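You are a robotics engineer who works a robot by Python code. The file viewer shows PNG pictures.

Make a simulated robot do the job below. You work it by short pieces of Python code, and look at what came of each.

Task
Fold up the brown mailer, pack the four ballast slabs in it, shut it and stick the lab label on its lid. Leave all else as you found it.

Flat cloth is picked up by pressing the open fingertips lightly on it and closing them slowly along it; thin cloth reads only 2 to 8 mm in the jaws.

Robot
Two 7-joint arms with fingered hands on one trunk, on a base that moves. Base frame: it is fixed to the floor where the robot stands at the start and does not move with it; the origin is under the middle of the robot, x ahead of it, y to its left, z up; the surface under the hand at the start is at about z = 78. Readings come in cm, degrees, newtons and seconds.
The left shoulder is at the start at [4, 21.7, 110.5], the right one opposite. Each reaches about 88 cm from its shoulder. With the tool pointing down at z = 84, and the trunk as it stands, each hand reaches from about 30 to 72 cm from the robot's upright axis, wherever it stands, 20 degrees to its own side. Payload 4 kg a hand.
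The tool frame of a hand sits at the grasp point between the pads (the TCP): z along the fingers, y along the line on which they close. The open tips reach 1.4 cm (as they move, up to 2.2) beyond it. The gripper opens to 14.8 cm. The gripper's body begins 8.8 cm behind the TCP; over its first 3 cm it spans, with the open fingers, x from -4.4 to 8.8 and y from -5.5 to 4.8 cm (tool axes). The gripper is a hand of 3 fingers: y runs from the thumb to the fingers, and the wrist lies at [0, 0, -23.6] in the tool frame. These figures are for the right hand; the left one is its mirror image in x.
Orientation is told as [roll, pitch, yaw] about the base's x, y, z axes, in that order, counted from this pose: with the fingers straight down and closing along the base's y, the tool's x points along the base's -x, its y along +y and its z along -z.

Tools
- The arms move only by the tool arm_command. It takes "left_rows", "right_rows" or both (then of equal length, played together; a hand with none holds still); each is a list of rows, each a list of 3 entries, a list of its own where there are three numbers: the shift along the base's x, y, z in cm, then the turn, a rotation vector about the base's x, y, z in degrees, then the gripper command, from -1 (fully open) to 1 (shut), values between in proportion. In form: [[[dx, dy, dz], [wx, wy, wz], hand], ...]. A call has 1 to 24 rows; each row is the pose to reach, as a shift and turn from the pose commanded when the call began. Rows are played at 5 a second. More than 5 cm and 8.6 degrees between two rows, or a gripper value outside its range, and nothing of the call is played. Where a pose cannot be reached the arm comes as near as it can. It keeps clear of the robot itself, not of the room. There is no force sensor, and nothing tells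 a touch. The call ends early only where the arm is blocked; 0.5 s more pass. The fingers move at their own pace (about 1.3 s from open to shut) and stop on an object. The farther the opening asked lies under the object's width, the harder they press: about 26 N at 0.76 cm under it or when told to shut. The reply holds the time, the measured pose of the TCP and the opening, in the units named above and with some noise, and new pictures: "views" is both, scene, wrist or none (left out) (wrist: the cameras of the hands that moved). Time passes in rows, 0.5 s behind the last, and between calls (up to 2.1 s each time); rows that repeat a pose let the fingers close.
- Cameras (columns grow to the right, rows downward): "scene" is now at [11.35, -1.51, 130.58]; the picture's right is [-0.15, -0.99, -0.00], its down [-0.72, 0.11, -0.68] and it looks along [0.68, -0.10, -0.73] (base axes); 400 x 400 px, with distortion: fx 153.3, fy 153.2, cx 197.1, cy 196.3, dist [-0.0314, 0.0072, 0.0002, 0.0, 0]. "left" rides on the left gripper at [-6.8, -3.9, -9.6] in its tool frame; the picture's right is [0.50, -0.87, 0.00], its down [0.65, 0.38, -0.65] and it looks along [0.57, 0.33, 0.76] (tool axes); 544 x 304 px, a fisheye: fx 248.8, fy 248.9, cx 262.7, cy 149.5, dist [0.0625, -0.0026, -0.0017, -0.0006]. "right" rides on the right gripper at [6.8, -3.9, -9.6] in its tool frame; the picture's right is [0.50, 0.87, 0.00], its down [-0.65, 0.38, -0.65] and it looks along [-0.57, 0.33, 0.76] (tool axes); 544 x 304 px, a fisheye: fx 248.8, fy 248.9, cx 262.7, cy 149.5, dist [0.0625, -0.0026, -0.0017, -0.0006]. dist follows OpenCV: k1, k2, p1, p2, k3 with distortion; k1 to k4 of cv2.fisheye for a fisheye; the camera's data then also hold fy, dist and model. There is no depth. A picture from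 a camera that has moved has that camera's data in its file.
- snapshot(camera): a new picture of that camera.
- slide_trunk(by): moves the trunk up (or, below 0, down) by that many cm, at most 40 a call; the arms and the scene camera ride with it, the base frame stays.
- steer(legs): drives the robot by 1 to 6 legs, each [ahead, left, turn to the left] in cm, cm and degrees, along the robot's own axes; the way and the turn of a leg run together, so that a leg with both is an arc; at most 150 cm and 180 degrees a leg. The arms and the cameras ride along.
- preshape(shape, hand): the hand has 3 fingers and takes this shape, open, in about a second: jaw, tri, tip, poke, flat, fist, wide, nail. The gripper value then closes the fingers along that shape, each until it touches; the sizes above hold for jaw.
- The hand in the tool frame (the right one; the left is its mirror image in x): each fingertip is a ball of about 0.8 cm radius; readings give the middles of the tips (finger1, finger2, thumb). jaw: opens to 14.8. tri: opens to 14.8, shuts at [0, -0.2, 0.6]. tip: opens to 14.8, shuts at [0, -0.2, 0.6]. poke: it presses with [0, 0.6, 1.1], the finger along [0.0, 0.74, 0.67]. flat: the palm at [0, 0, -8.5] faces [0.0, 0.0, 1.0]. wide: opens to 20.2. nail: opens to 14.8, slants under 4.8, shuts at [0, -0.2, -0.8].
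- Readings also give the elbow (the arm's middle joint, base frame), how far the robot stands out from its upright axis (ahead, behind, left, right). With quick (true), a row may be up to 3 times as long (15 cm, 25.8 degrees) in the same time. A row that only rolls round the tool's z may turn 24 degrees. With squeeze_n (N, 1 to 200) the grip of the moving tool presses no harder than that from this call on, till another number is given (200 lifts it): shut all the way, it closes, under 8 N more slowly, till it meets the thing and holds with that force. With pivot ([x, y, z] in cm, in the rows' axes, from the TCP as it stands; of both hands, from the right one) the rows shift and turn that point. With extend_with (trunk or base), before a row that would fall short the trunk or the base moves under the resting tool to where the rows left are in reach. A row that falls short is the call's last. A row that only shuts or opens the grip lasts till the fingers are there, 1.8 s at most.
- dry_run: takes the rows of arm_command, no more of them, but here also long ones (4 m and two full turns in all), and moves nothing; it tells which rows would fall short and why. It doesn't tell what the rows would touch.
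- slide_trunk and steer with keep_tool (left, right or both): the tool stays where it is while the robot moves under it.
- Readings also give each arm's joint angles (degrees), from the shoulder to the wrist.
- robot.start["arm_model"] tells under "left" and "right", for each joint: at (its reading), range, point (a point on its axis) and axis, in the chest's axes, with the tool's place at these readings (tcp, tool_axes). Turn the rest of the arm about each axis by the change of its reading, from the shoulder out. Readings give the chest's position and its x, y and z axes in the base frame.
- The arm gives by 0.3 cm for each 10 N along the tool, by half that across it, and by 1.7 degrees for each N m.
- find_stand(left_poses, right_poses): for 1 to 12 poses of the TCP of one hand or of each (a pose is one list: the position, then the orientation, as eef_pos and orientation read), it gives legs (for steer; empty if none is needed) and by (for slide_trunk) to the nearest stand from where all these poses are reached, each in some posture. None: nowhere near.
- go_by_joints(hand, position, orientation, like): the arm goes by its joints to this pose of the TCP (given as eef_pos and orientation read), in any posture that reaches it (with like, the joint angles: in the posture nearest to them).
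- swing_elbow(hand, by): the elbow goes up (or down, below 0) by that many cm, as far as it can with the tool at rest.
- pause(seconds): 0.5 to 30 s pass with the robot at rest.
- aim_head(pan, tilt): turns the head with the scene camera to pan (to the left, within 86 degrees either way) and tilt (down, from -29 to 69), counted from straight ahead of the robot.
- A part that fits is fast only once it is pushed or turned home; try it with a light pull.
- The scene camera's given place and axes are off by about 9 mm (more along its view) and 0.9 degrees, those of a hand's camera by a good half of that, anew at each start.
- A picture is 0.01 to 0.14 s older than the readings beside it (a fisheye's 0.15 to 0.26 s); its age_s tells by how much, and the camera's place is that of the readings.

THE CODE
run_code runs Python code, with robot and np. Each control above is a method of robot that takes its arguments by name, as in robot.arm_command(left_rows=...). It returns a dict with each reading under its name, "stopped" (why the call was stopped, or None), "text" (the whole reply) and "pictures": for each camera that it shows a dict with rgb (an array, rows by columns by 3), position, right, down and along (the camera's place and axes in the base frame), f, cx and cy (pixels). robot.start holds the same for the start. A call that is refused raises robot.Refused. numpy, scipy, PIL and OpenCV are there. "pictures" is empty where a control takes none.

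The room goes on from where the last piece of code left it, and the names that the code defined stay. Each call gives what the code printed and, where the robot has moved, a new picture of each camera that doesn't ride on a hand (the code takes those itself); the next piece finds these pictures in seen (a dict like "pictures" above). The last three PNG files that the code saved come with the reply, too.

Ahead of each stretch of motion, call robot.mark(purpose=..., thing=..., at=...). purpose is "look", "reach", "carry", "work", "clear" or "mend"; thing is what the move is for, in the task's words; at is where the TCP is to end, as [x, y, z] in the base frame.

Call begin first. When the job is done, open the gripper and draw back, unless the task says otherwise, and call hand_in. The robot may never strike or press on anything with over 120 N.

Request:
begin()

```text
The code runs in /workdir/runs/start0.
time_s: 0.0
left_eef_pos: [51.61, -0.67, 107.15]
left_orientation: [0.1, 0.0, 0.0]
left_grip_width: 14.8
left_shape: jaw
left_fingertips: [[-7.14, 4.14, 0.62], [7.09, 4.08, 0.59], [0.02, -8.23, 0.64]]
left_joint angles: [118.6, 6.8, -99.1, 71.5, -99.9, 115.2, -64.8]
left_elbow: [36.43, 23.42, 127.78]
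right_eef_pos: [41.07, -32.19, 99.05]
right_orientation: [0.0, 0.0, 0.0]
right_grip_width: 14.77
right_shape: jaw
right_fingertips: [[7.06, 4.04, 0.55], [-7.2, 4.04, 0.62], [0.1, -8.17, 0.58]]
right_joint angles: [98.2, 61.7, -76.1, 115.8, -128.4, 136.4, 95.1]
right_elbow: [23.37, -52.68, 114.1]
trunk travel left (down, up): [-27.5, 23.1]
robot x, y, heading: [0.19, -0.2, -0.0]
stands out: [61.1, 27.6, 29.9, 59.8]
chest position: [0.44, -0.23, 110.39]
chest axes: [[1.0, 0.0, -0.0044], [0.0, 1.0, 0.0016], [0.0044, -0.0016, 1.0]]
head pan, tilt: [-8.4, 46.7]
at 0 s; pictures: scene
```

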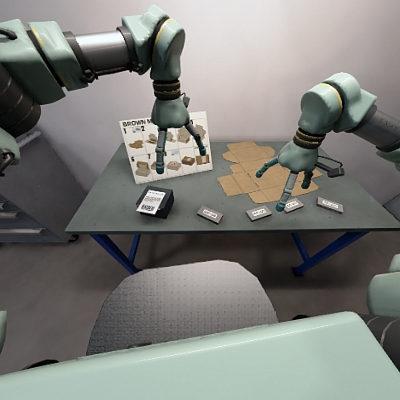

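```python
from PIL import Image
import cv2, json
print(robot.start.keys())
def save(p,name,scale=1,crop=None):
    im=Image.fromarray(p['rgb'])
    if crop: im=im.crop(crop)
    if scale!=1: im=im.resize((int(im.width*scale),int(im.height*scale)),Image.LANCZOS)
    im.save(name)
P={}
for c in ['scene','left','right']:
    r=robot.snapshot(camera=c)
    P[c]=r['pictures'][c]
    print({k:v for k,v in P[c].items() if k!='rgb'})
save(P['scene'],'s.png',4,(90,90,390,260))
save(P['left'],'l.png',2)
save(P['right'],'r.png',2)
print(json.dumps(robot.start['arm_model'],default=str))
```

```text
dict_keys(['stopped', 'text', 'time_s', 'left_eef_pos', 'left_orientation', 'left_grip_width', 'left_shape', 'left_fingertips', 'left_joint angles', 'left_elbow', 'right_eef_pos', 'right_orientation', 'right_grip_width', 'right_shape', 'right_fingertips', 'right_joint angles', 'right_elbow', 'trunk travel left (down, up)', 'robot x, y, heading', 'stands out', 'chest position', 'chest axes', 'head pan, tilt', 'pictures', 'arm_model'])
{'position': array([ 11.35,  -1.51, 130.58]), 'right': array([-0.1454, -0.9894, -0.001 ]), 'down': array([-0.723 ,  0.107 , -0.6825]), 'along': array([ 0.6754, -0.0986, -0.7309]), 'f': 153.3, 'cx': 197.1, 'cy': 196.3, 'fy': 153.2, 'dist': array([-0.0314,  0.0072,  0.0002,  0.    ,  0.    ]), 'model': 'radial', 'age_s': 0.036}
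{'position': array([ 58.57,  -4.62, 116.75]), 'right': array([-0.4995, -0.8663,  0.0018]), 'down': array([-0.654 ,  0.3785,  0.655 ]), 'along': array([-0.5681,  0.3261, -0.7557]), 'f': 248.8, 'cx': 262.7, 'cy': 149.5, 'fy': 248.9, 'dist': array([ 0.0625, -0.0026, -0.0017, -0.0006]), 'model': 'fisheye', 'age_s': 0.189}
{'position': array([ 34.37, -36.11, 108.64]), 'right': array([-0.5011,  0.8654,  0.0027]), 'down': array([0.6565, 0.3781, 0.6526]), 'along': array([ 0.5638,  0.3288, -0.7576]), 'f': 248.8, 'cx': 262.7, 'cy': 149.5, 'fy': 248.9, 'dist': array([ 0.0625, -0.0026, -0.0017, -0.0006]), 'model': 'fisheye', 'age_s': 0.239}
{"left": {"at": [118.57, 6.81, -99.11, 71.52, -99.88, 115.24, -64.82], "range": [[-66.0, 170.0], [-23.0, 147.0], [-147.0, 147.0], [2.0, 144.0], [-164.0, 164.0], [-164.0, 164.0], [-172.0, 172.0]], "point": [[3.51, 14.82, 0.07], [3.51, 21.84, 0.06], [13.04, 23.15, 5.31], [35.82, 23.25, 17.3], [42.09, 16.59, 19.41], [50.5, -0.26, 20.83], [50.55, -0.27, 15.33]], "axis": [[0.0, -1.0, 0.0016], [-0.4821, 0.0014, 0.8761], [-0.8699, -0.1193, -0.4785], [0.4596, 0.1558, -0.8744], [-0.4454, 0.8922, -0.0752], [0.3644, 0.7848, 0.5013], [-0.008, 0.0023, 1.0]], "slides": [false, false, false, false, false, false, false], "tcp": [50.69, -0.31, -2.74], "tool_axes": [[-1.0, 0.0, -0.008], [0.0, 1.0, -0.0023], [0.008, -0.0023, -1.0]]}, "right": {"at": [98.19, 61.72, -76.11, 115.78, -128.38, 136.38, 95.13], "range": [[-66.0, 170.0], [-23.0, 147.0], [-147.0, 147.0], [2.0, 144.0], [-164.0, 164.0], [-164.0, 164.0], [-172.0, 172.0]], "point": [[3.51, -14.46, 0.12], [3.51, -21.47, 0.13], [8.65, -31.12, 0.91], [23.06, -52.25, 3.82], [30.07, -46.94, 7.11], [40.0, -31.87, 12.68], [40.04, -31.88, 7.18]], "axis": [[0.0, -1.0, 0.0016], [0.1469, -0.0016, -0.9892], [0.4687, -0.8805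, 0.071], [-0.3516, -0.1122, 0.9294], [0.5258, 0.7977, 0.2952], [-0.0737, 0.8615, -0.5024], [0.0077, -0.0019, -1.0]], "slides": [false, false, false, false, false, false, false], "tcp": [40.18, -31.91, -10.88], "tool_axes": [[-1.0, -0.0002, -0.0077], [-0.0002, 1.0, -0.0019], [0.0077, -0.0019, -1.0]]}}
at 0 s; pictures: s.png, l.png, r.png
```

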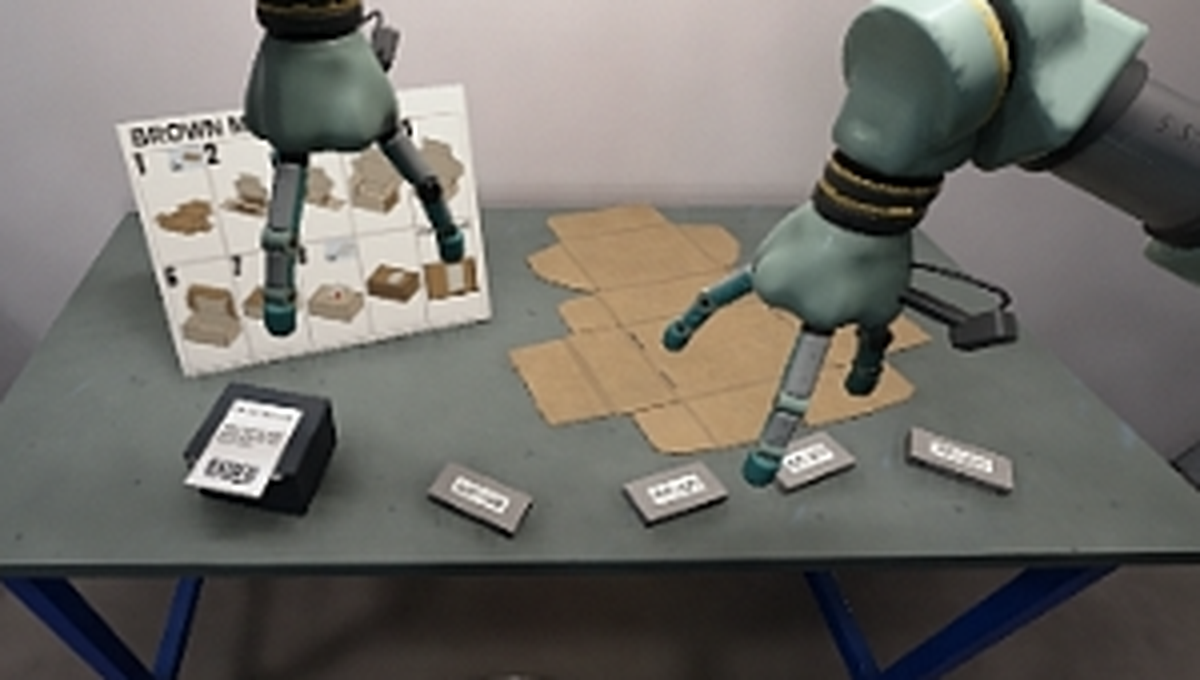

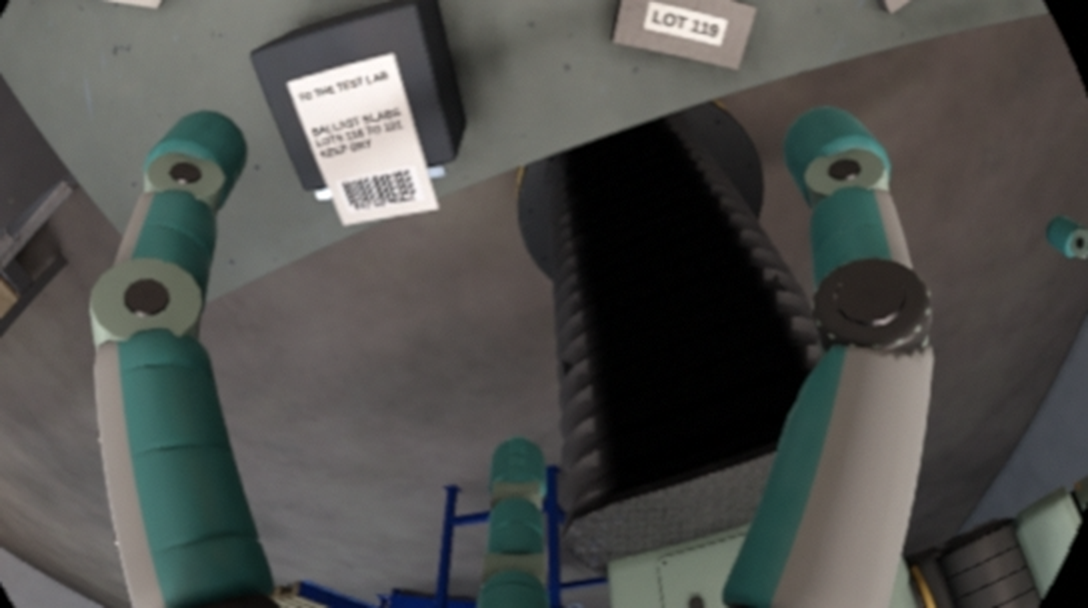

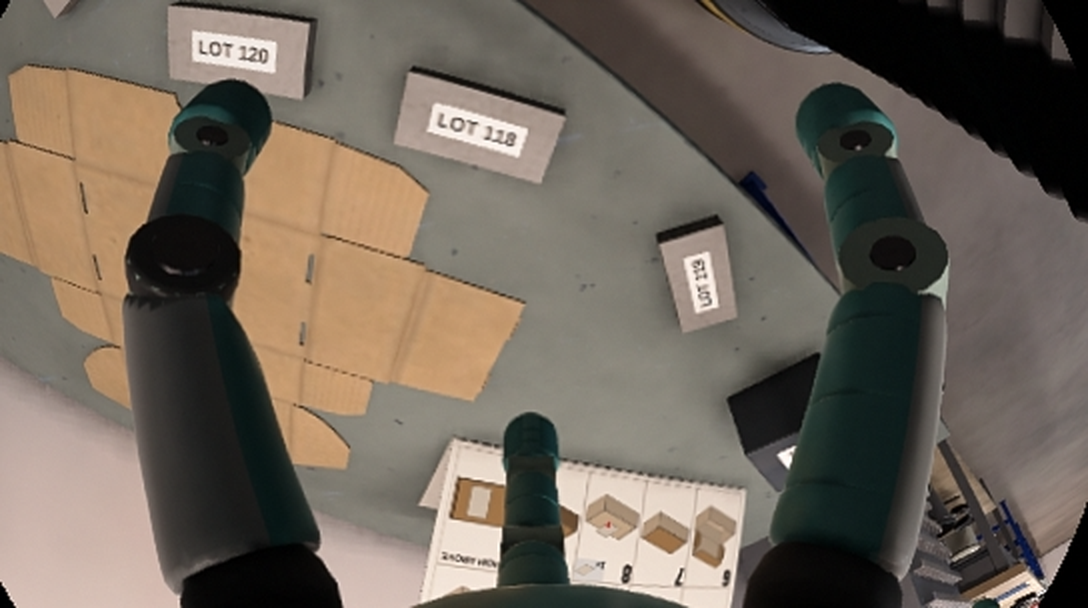

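```python
from scipy.spatial.transform import Rotation as Rot
def Kof(p): return np.array([[p['f'],0,p['cx']],[0,p.get('fy',p['f']),p['cy']],[0,0,1.]])
def Rof(p):
    R=np.array([p['right'],p['down'],p['along']],float)
    u,s,vt=np.linalg.svd(R); return u@vt
def proj(p,X):
    X=np.atleast_2d(np.array(X,float))
    c=(X-p['position'])@Rof(p).T
    d=p['dist']
    if p['model']=='fisheye':
        r=np.hypot(c[:,0],c[:,1]); th=np.arctan2(r,c[:,2])
        td=th*(1+d[0]*th**2+d[1]*th**4+d[2]*th**6+d[3]*th**8)
        s=td/np.maximum(r,1e-9)
        x=c[:,0]*s;y=c[:,1]*s
    else:
        z=np.maximum(c[:,2],1e-3)
        a=c[:,0]/z;b=c[:,1]/z;r2=a*a+b*b
        k=1+d[0]*r2+d[1]*r2**2+d[4]*r2**3
        x=a*k+2*d[2]*a*b+d[3]*(r2+2*a*a);y=b*k+d[2]*(r2+2*b*b)+2*d[3]*a*b
    return np.stack([p['f']*x+p['cx'],p.get('fy',p['f'])*y+p['cy']],1)
def ray(p,uv):
    uv=np.atleast_2d(np.array(uv,float))
    if p['model']=='fisheye':
        d=p['dist']
        x=(uv[:,0]-p['cx'])/p['f'];y=(uv[:,1]-p['cy'])/p['fy']
        td=np.hypot(x,y);th=td.copy()
        for i in range(20):
            f=th*(1+d[0]*th**2+d[1]*th**4+d[2]*th**6+d[3]*th**8)-td
            th-=f/(1+3*d[0]*th**2+5*d[1]*th**4+7*d[2]*th**6+9*d[3]*th**8)
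        s=np.sin(th)/np.maximum(td,1e-9)
        c=np.stack([x*s,y*s,np.cos(th)],1)
    else:
        n=cv2.undistortPoints(uv.reshape(-1,1,2),Kof(p),np.array(p['dist'])).reshape(-1,2)
        c=np.c_[n,np.ones(len(n))];c/=np.linalg.norm(c,axis=1)[:,None]
    return c@Rof(p)
def hit(p,uv,z=78.):
    d=ray(p,uv);t=(z-p['position'][2])/d[:,2]
    return p['position']+d*t[:,None]
def tri(obs):
    A=np.zeros((3,3));b=np.zeros(3)
    for p,uv in obs:
        d=ray(p,uv)[0];M=np.eye(3)-np.outer(d,d);A+=M;b+=M@p['position']
    X=np.linalg.solve(A,b)
    return X,[float(np.linalg.norm(np.cross(X-p['position'],ray(p,uv)[0]))) for p,uv in obs]
def ortho(p,x0,x1,y0,y1,z=78.,s=12,grid=5,name=None):
    # up = +x , right = -y
    xs=x1-(np.arange(int((x1-x0)*s))+.5)/s; ys=y1-(np.arange(int((y1-y0)*s))+.5)/s
    X,Y=np.meshgrid(xs,ys,indexing='ij')
    uv=proj(p,np.c_[X.ravel(),Y.ravel(),np.full(X.size,z)]).astype(np.float32)
    im=cv2.remap(p['rgb'],uv[:,0].reshape(X.shape),uv[:,1].reshape(X.shape),cv2.INTER_CUBIC)
    im=np.ascontiguousarray(im)
    if grid:
        for x in range(int(np.ceil(x0/grid)*grid),int(x1)+1,grid):
            r=int((x1-x)*s);cv2.line(im,(0,r),(12,r),(255,255,0),1);cv2.putText(im,str(x),(14,r+4),0,.4,(255,255,0),1)
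            for y in range(int(np.ceil(y0/grid)*grid),int(y1)+1,grid):
                cv2.circle(im,(int((y1-y)*s),r),1,(255,0,0),-1)
        for y in range(int(np.ceil(y0/grid)*grid),int(y1)+1,grid):
            c=int((y1-y)*s);cv2.line(im,(c,0),(c,10),(255,255,0),1);cv2.putText(im,str(y),(c-10,22),0,.4,(255,255,0),1)
    if name: Image.fromarray(im).save(name)
    return im
ortho(P['scene'],25,95,-65,45,name='a.png',s=11)
ortho(P['right'],25,95,-65,45,name='b.png',s=11)
ortho(P['left'],25,95,-65,45,name='c.png',s=11)
```

```text
at 0 s; pictures: a.png, b.png, c.png
```

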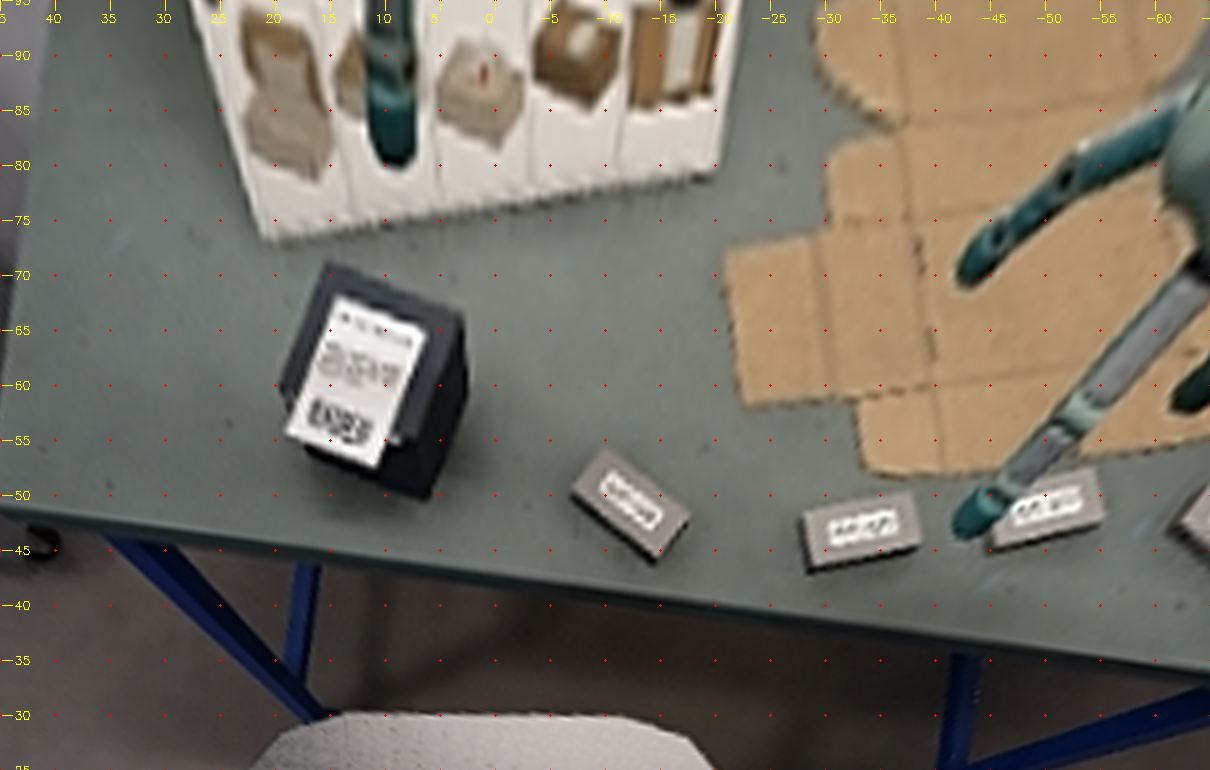

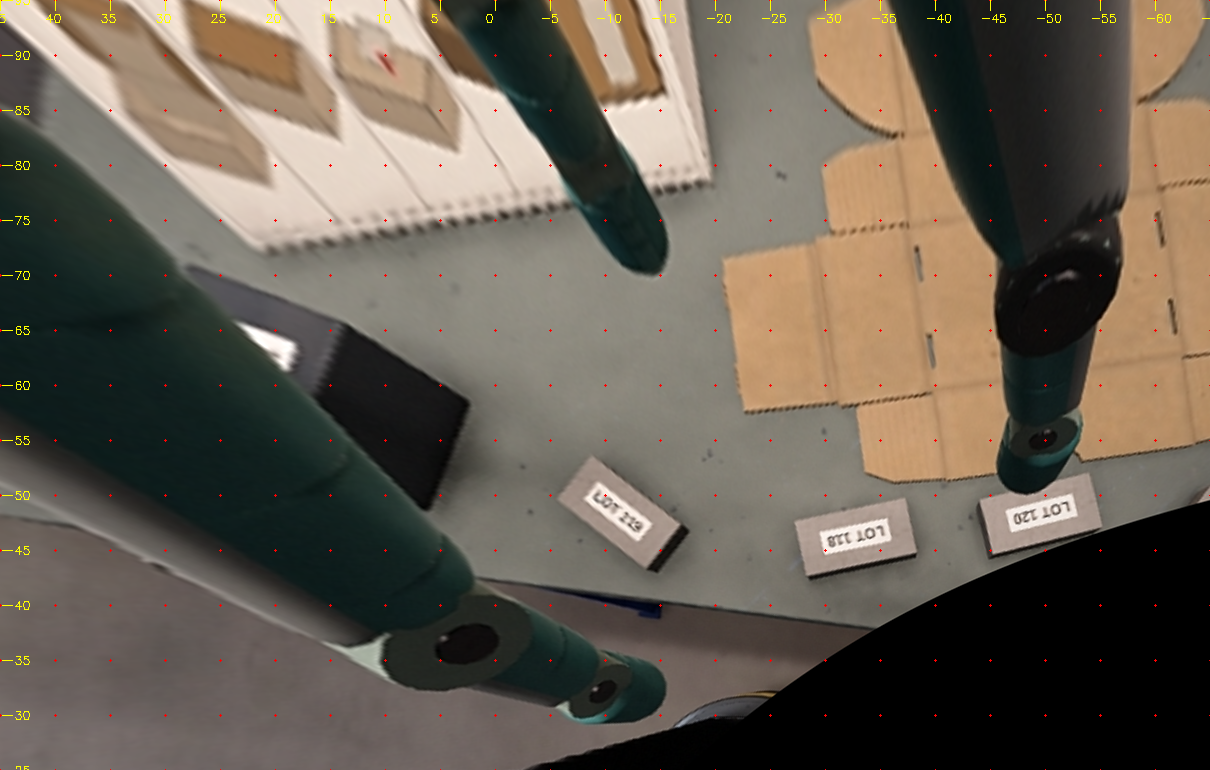

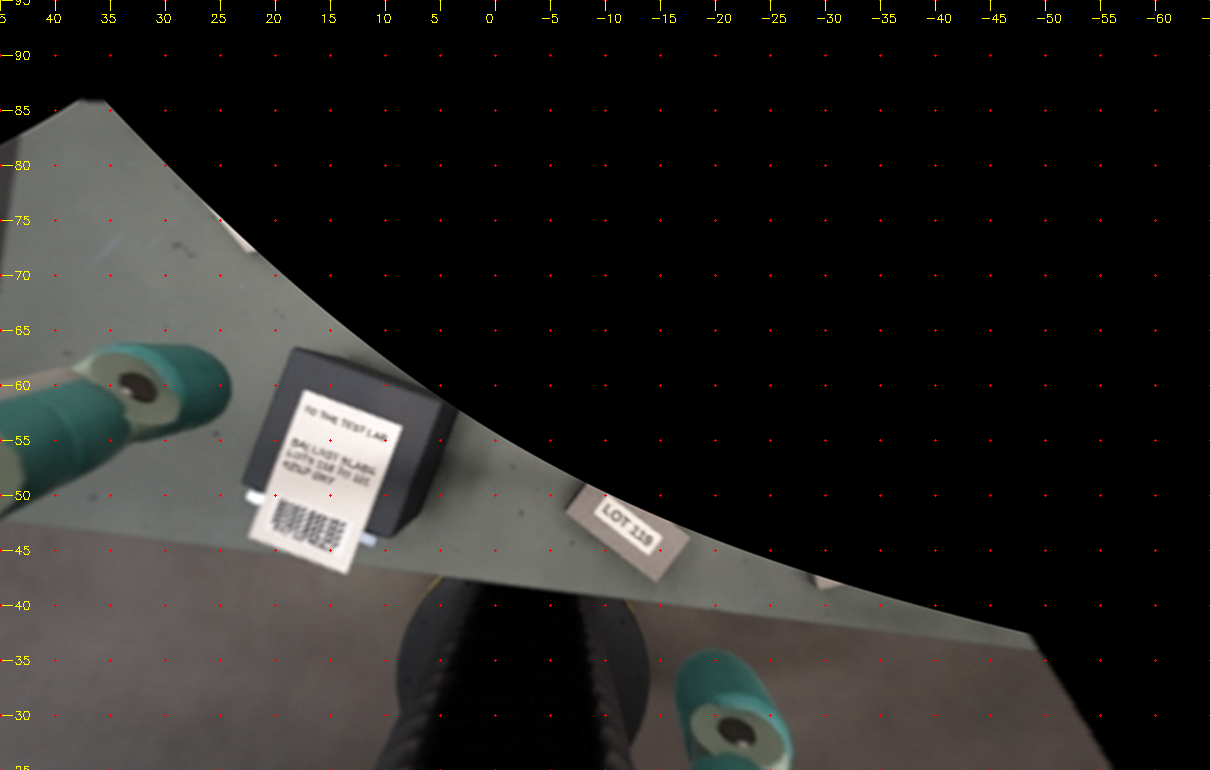

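```python
R0=np.diag([-1.,1,-1])
def o2R(o): return Rot.from_euler('xyz',o,degrees=True).as_matrix()@R0
def R2o(R): return Rot.from_matrix(R@R0).as_euler('xyz',degrees=True)
def RV(v): return Rot.from_rotvec(np.radians(np.array(v,float))).as_matrix()
def Rz(a): return RV([0,0,a])
def unit(v): v=np.array(v,float); return v/np.linalg.norm(v)
S={'last':robot.start}
CMD={h:[np.array(robot.start[h+'_eef_pos'],float),o2R(robot.start[h+'_orientation']),-1.0] for h in ['left','right']}
CMD['left'][1]=o2R([0,0,0])
def sync(r,hands=('left','right')):
    for h in hands:
        CMD[h][0]=np.array(r[h+'_eef_pos'],float);CMD[h][1]=o2R(r[h+'_orientation'])
def show(r,j=False):
    S['last']=r
    print('t',r['time_s'],'stopped',r['stopped'])
    for h in ['left','right']:
        p=np.array(r[h+'_eef_pos']);R=o2R(r[h+'_orientation'])
        print(' ',h,p,r[h+'_orientation'],'w',r[h+'_grip_width'],'err',np.round(p-CMD[h][0],2),round(np.degrees(Rot.from_matrix(R@CMD[h][1].T).magnitude()),1), ('J',r[h+'_joint angles'],'elb',r[h+'_elbow']) if j else '')
def seg(a,b,n):
    rv=Rot.from_matrix(b[1]@a[1].T).as_rotvec()
    return [[a[0]+(b[0]-a[0])*t,Rot.from_rotvec(rv*t).as_matrix()@a[1],a[2]+(b[2]-a[2])*t] for t in np.arange(1,n+1)/n]
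def nrows(a,b,v=4.5,w=8.0):
    return max(1,int(np.ceil(max(np.linalg.norm(b[0]-a[0])/v,np.degrees(Rot.from_matrix(b[1]@a[1].T).magnitude())/w)-1e-6)))
def W(p=None,R=None,g=None,v=4.5,n=None,w=8.0): return dict(p=p,R=R,g=g,v=v,n=n,w=w)
def _fill(cur,w): return [cur[0] if w['p'] is None else np.array(w['p'],float),cur[1] if w['R'] is None else w['R'],cur[2] if w['g'] is None else w['g']]
def plan(left=None,right=None,start=None):
    # lists of waypoints; the i-th of both hands are reached together
    st=start or CMD
    wp={h:(x if isinstance(x,list) else [x]) for h,x in (('left',left),('right',right)) if x is not None}
    out={h:[] for h in wp};cur={h:st[h] for h in wp}
    for i in range(max(len(x) for x in wp.values())):
        ws={h:(wp[h][i] if i<len(wp[h]) and wp[h][i] is not None else W()) for h in wp}
        tg={h:_fill(cur[h],ws[h]) for h in wp}
        n=max(max(nrows(cur[h],tg[h],ws[h]['v'],ws[h]['w']),ws[h]['n'] or 1) for h in wp)
        for h in wp: out[h]+=seg(cur[h],tg[h],n);cur[h]=tg[h]
    return out
def torows(h,poses):
    p0,Rr,_=CMD[h]
    return [[[float(x) for x in p-p0],[float(x) for x in np.degrees(Rot.from_matrix(R@Rr.T).as_rotvec())],float(np.clip(g,-1,1))] for p,R,g in poses]
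def dry(pl):
    n=len(next(iter(pl.values())));idx=np.unique(np.round(np.linspace(0,n-1,min(n,24))).astype(int))
    r=robot.dry_run(**{h+'_rows':torows(h,[pl[h][i] for i in idx]) for h in pl})
    print(n,'rows;',r['text'][:900]);return r
def play(pl,views='none',quiet=False,**kw):
    n=len(next(iter(pl.values())));k=int(np.ceil(n/24));m=int(np.ceil(n/k))
    for i in range(0,n,m):
        a={h+'_rows':torows(h,pl[h][i:i+m]) for h in pl}
        r=robot.arm_command(views=views if i+m>=n else 'none',**a,**kw)
        for h in pl: CMD[h]=list(pl[h][min(i+m,n)-1])
        if r['stopped']:
            print(r['text']);show(r,True);sync(r,pl.keys());return r
    S['last']=r
    if not quiet: show(r,True)
    return r
def go(left=None,right=None,**kw): return play(plan(left,right),**kw)
def snap(c,n=1):
    ps=[robot.snapshot(camera=c)['pictures'][c] for i in range(n)]
    p=dict(ps[-1])
    if n>1:
        p['rgb']=np.round(np.mean([q['rgb'] for q in ps],0)).astype(np.uint8)
        for k in ['position','right','down','along']: p[k]=np.mean([q[k] for q in ps],0)
    return p
CAM={'right':(np.array([6.8,-3.9,-9.6]),np.array([[0.50,0.866,0],[-0.655,0.378,-0.655],[-0.567,0.327,0.756]])),
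     'left':(np.array([-6.8,-3.9,-9.6]),np.array([[0.50,-0.866,0],[0.655,0.378,-0.655],[0.567,0.327,0.756]]))}
# sheet corners
for uv_s,uv_r in [((90+187/4,90+375/4),None),((90+492/4,90+320/4),(452/2,438/2))]:
    print(hit(P['scene'],uv_s), hit(P['right'],uv_r) if uv_r else '')
for uv in [(90+116/4,90+125/4),(90+463/4,90+87/4)]:
    for z in (100,104,108): print(z,hit(P['scene'],uv,z))
def lookpose(h,cam,target,down_hint):
    a=unit(np.array(target)-np.array(cam));d=np.array(down_hint,float);d=unit(d-a*(d@a));r=np.cross(d,a)
    u,s,vt=np.linalg.svd(CAM[h][1]);C=u@vt
    R=np.array([r,d,a]).T@C
    return np.array(cam)-R@CAM[h][0],R
p,R=lookpose('right',[53,-12,108],[82,0,95],[0,0,1]);print(p,R2o(R))
dry(plan(left=W([44,24,110]),right=W(p,R)))
```

```text
[[73.14628115 20.64191229 78.        ]] 
[[ 78.57356305 -20.33431866  78.        ]] [[ 78.83370718 -19.67511396  78.        ]]
100 [[ 98.15483911  26.61898735 100.        ]]
104 [[ 86.8003801  22.9395907 104.       ]]
108 [[ 75.4459211   19.26019406 108.        ]]
100 [[104.65702714 -20.21708069 100.        ]]
104 [[ 92.45205302 -17.77011134 104.        ]]
108 [[ 80.2470789  -15.32314199 108.        ]]
[ 63.45716951  -7.69525189 102.92784566] [ 14.06184765 -22.82344361 -10.36318735]
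8 rows; every row is in reach
left fingertips at the last pose, as now bent (base frame): [[51.0, 28.2, 109.5], [36.8, 28.2, 109.5], [43.9, 15.9, 109.5]]
right fingertips at the last pose, as now bent (base frame): [[57.5, -2.4, 100.6], [70.4, -4.7, 106.2], [62.9, -15.5, 100.6]]
at 0 s; pictures: scene
```

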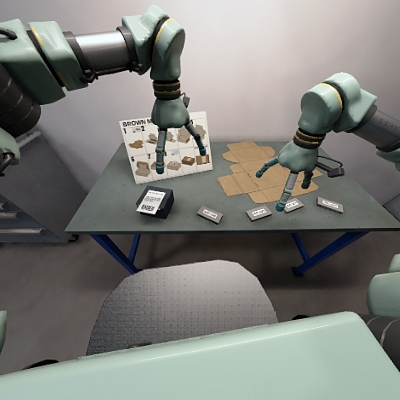

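```python
p,R=lookpose('right',[52,-6,108],[83,1,97.5],[0,0,1]);print(p,R2o(R))
pl=plan(left=W([44,26,108]),right=W(p,R));d=dry(pl)
if 'every row' in d['text']:
    robot.mark(purpose='look',thing='folding sheet of the brown mailer',at=[float(x) for x in p])
    r=play(pl)
    p1=snap('right',3);s1=snap('scene',4)
    Image.fromarray(p1['rgb'][::-1,::-1]).resize((544*3,304*3),Image.LANCZOS).save('a.png')
    ortho(s1,25,115,-95,5,name='b.png',s=10)
```

```text
[ 63.36930097  -3.45391639 103.7731272 ] [ 16.61244661 -26.34564923 -21.18005231]
9 rows; every row is in reach
left fingertips at the last pose, as now bent (base frame): [[51.0, 30.2, 107.5], [36.8, 30.2, 107.5], [43.9, 17.9, 107.5]]
right fingertips at the last pose, as now bent (base frame): [[58.5, 2.8, 101.2], [70.4, -1.8, 107.5], [61.7, -11.0, 101.2]]
t 3.2 stopped None
  left [ 43.97  26.23 108.05] [0.0, 0.1, 0.0] w 14.8 err [-0.03  0.23  0.05] 0.1 ('J', [129.9, 47.6, -106.5, 103.4, -102.6, 120.3, -77.2], 'elb', [25.3, 46.6, 127.03])
  right [ 63.27  -3.52 103.76] [16.4, -26.4, -21.1] w 14.77 err [-0.1  -0.07 -0.01] 0.2 ('J', [95.5, 17.4, -72.4, 86.7, -148.2, 112.0, 136.6], 'elb', [39.46, -29.88, 114.78])
at 3 s; pictures: scene, a.png, b.png
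```

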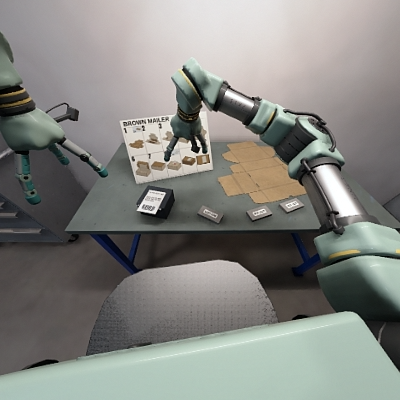

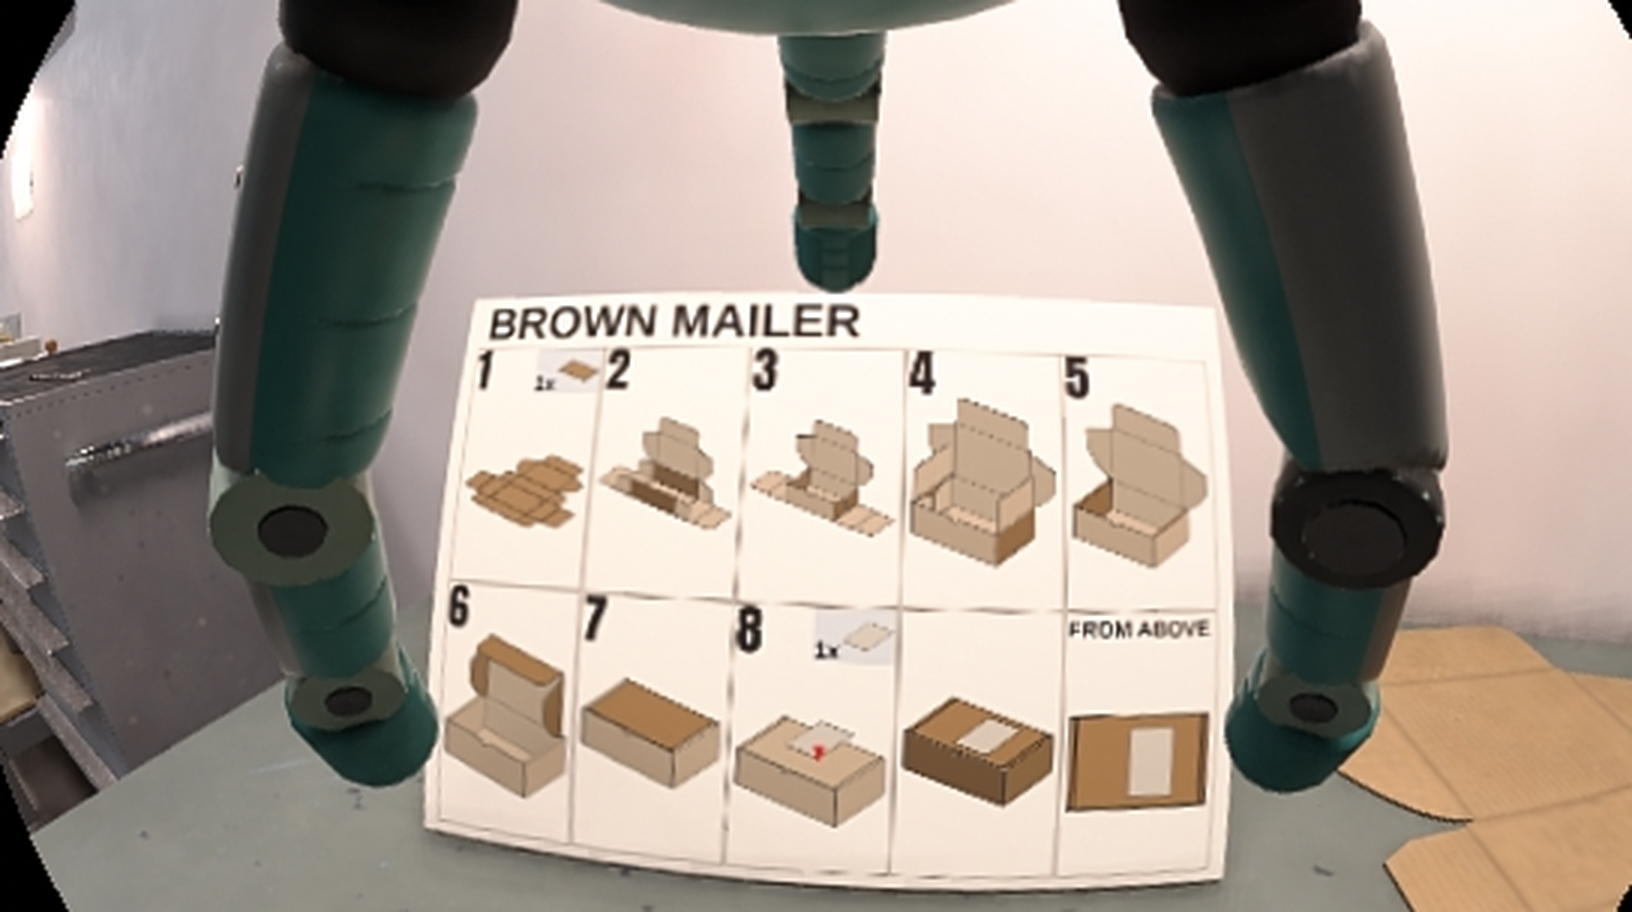

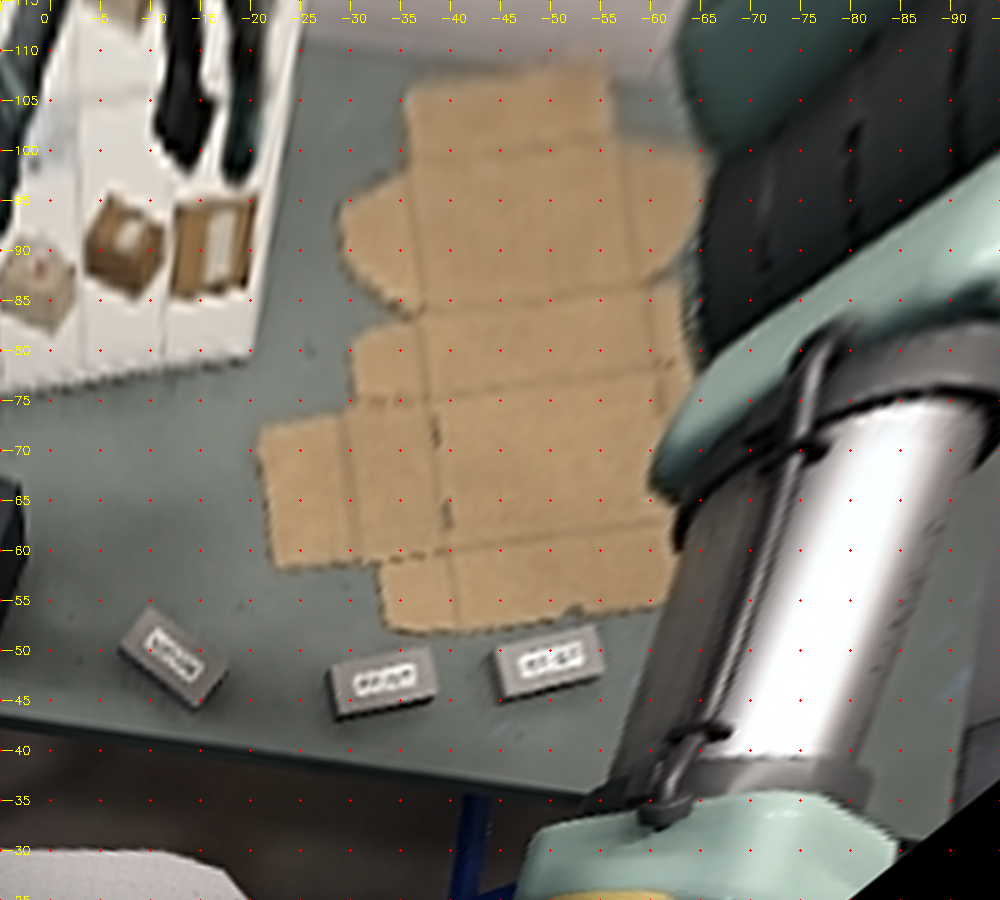

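```python
p1=snap('right',10)
im=Image.fromarray(p1['rgb'][::-1,::-1])
im.crop((150,110,305,205)).resize((155*10,95*10),Image.BICUBIC).save('a.png')
im.crop((295,110,410,205)).resize((115*11,95*11),Image.BICUBIC).save('b.png')
im.crop((140,195,410,290)).resize((270*7,95*7),Image.BICUBIC).save('c.png')
```

```text
at 3 s; pictures: a.png, b.png, c.png
```

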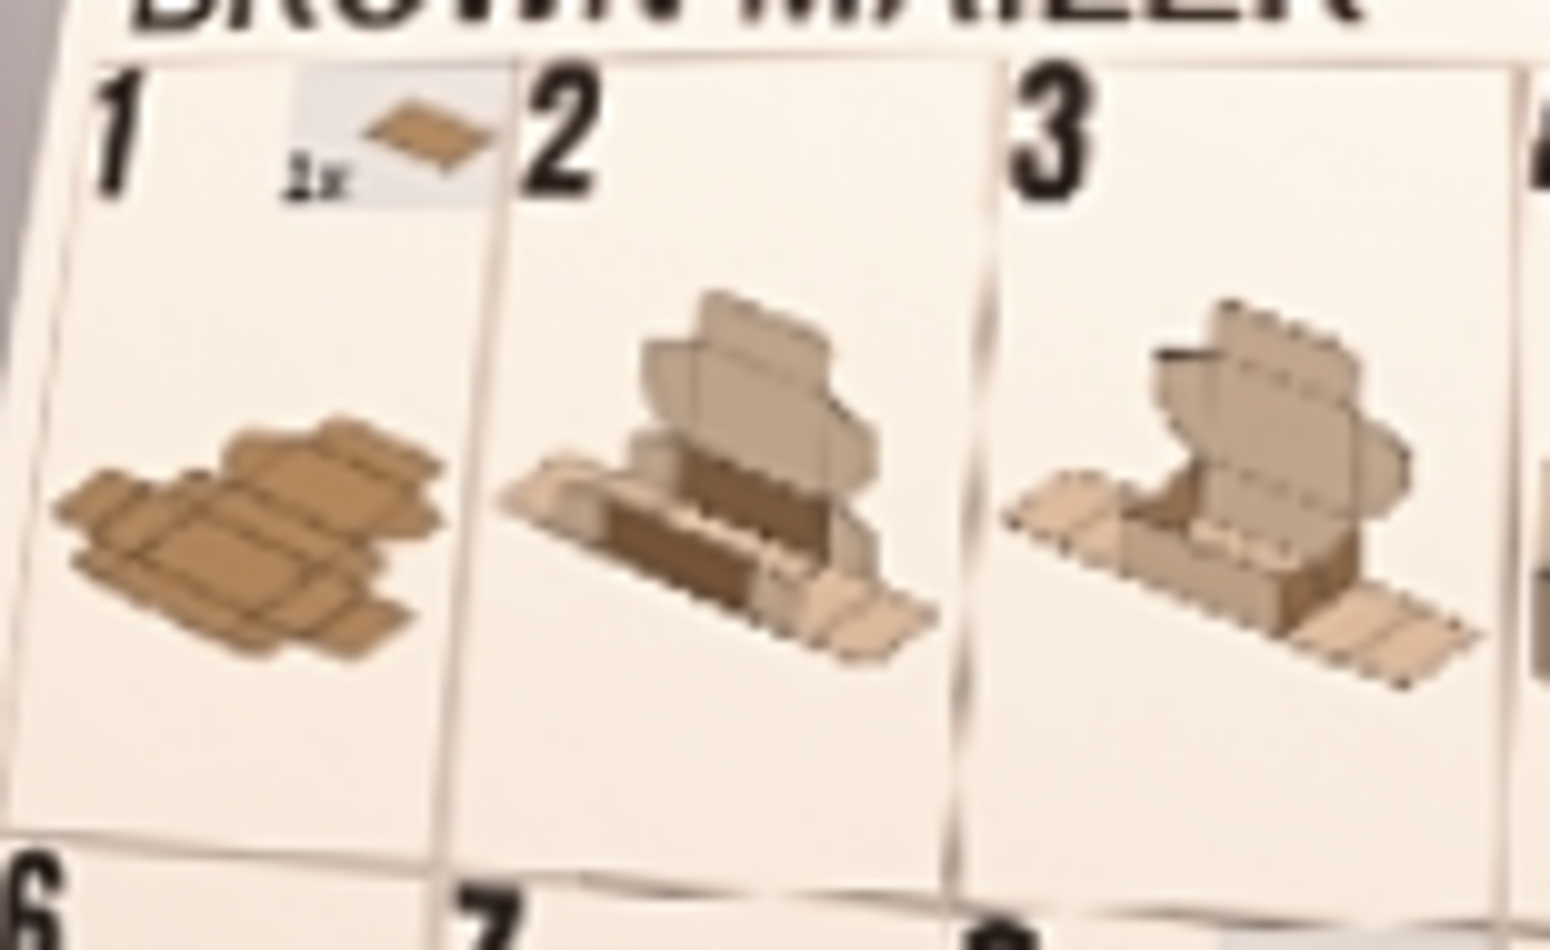

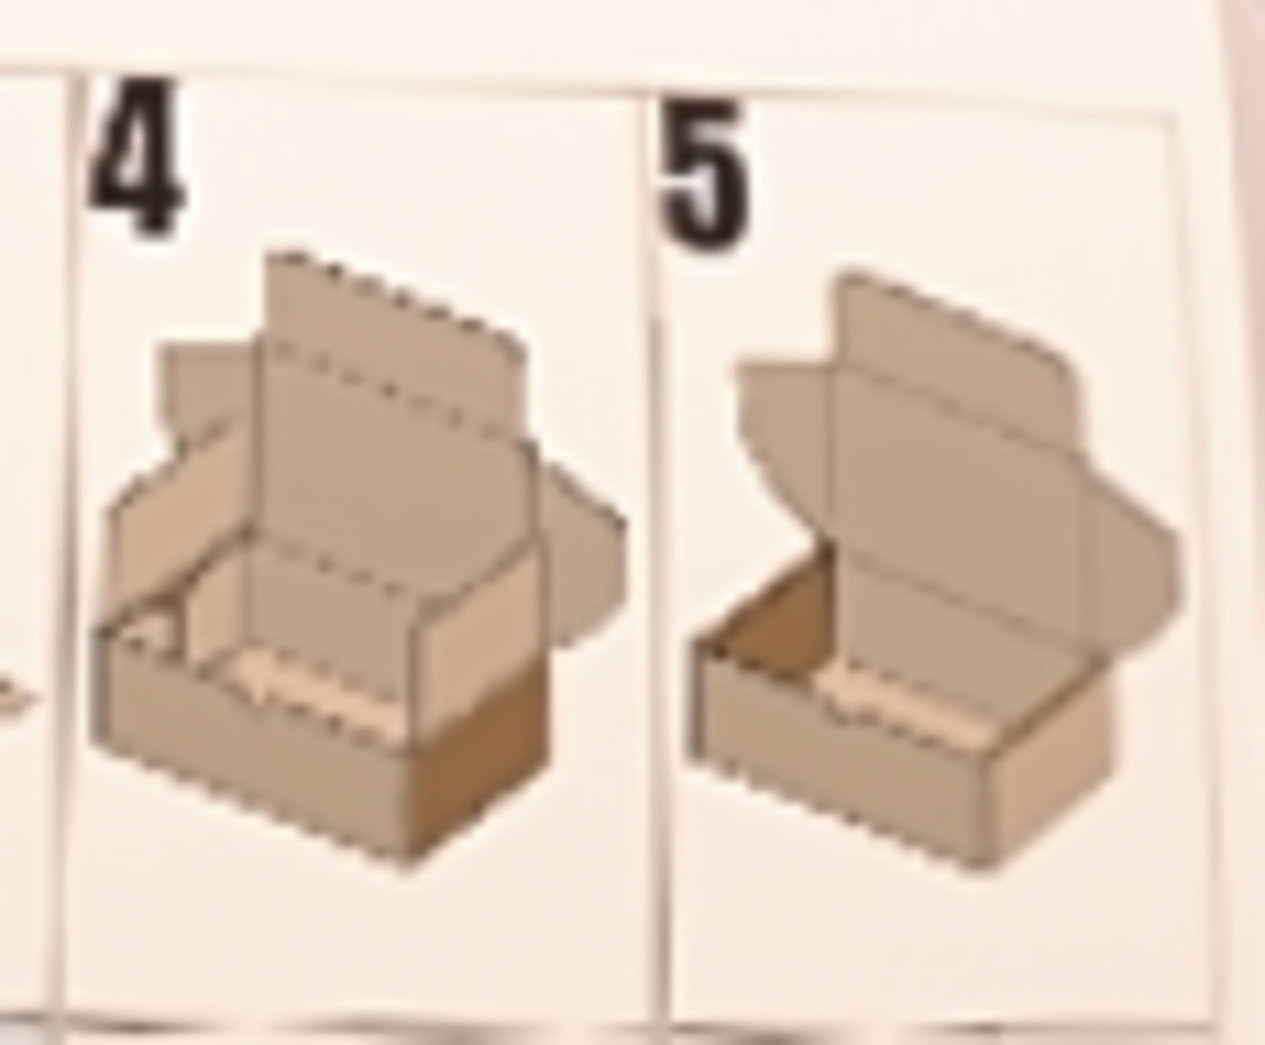

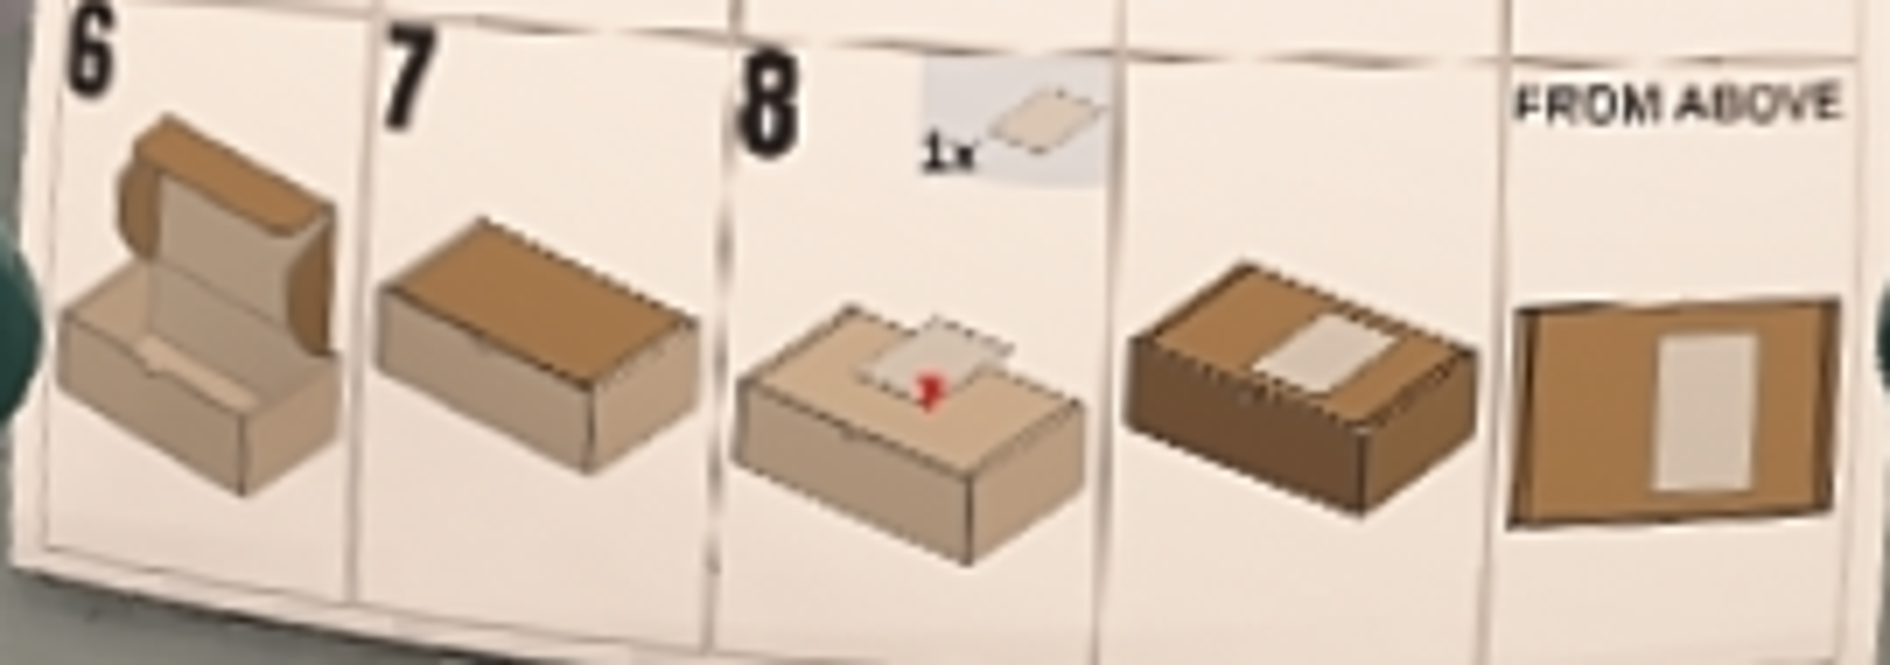

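```python
l1=snap('left',3)
save(l1,'a.png',2.5);save(P['left'],'b.png',2.5);save(s1,'c.png',3)
print(S['last']['stands out'])
```

```text
[71.6, 27.6, 54.2, 37.0]
at 3 s; pictures: a.png, b.png, c.png
```

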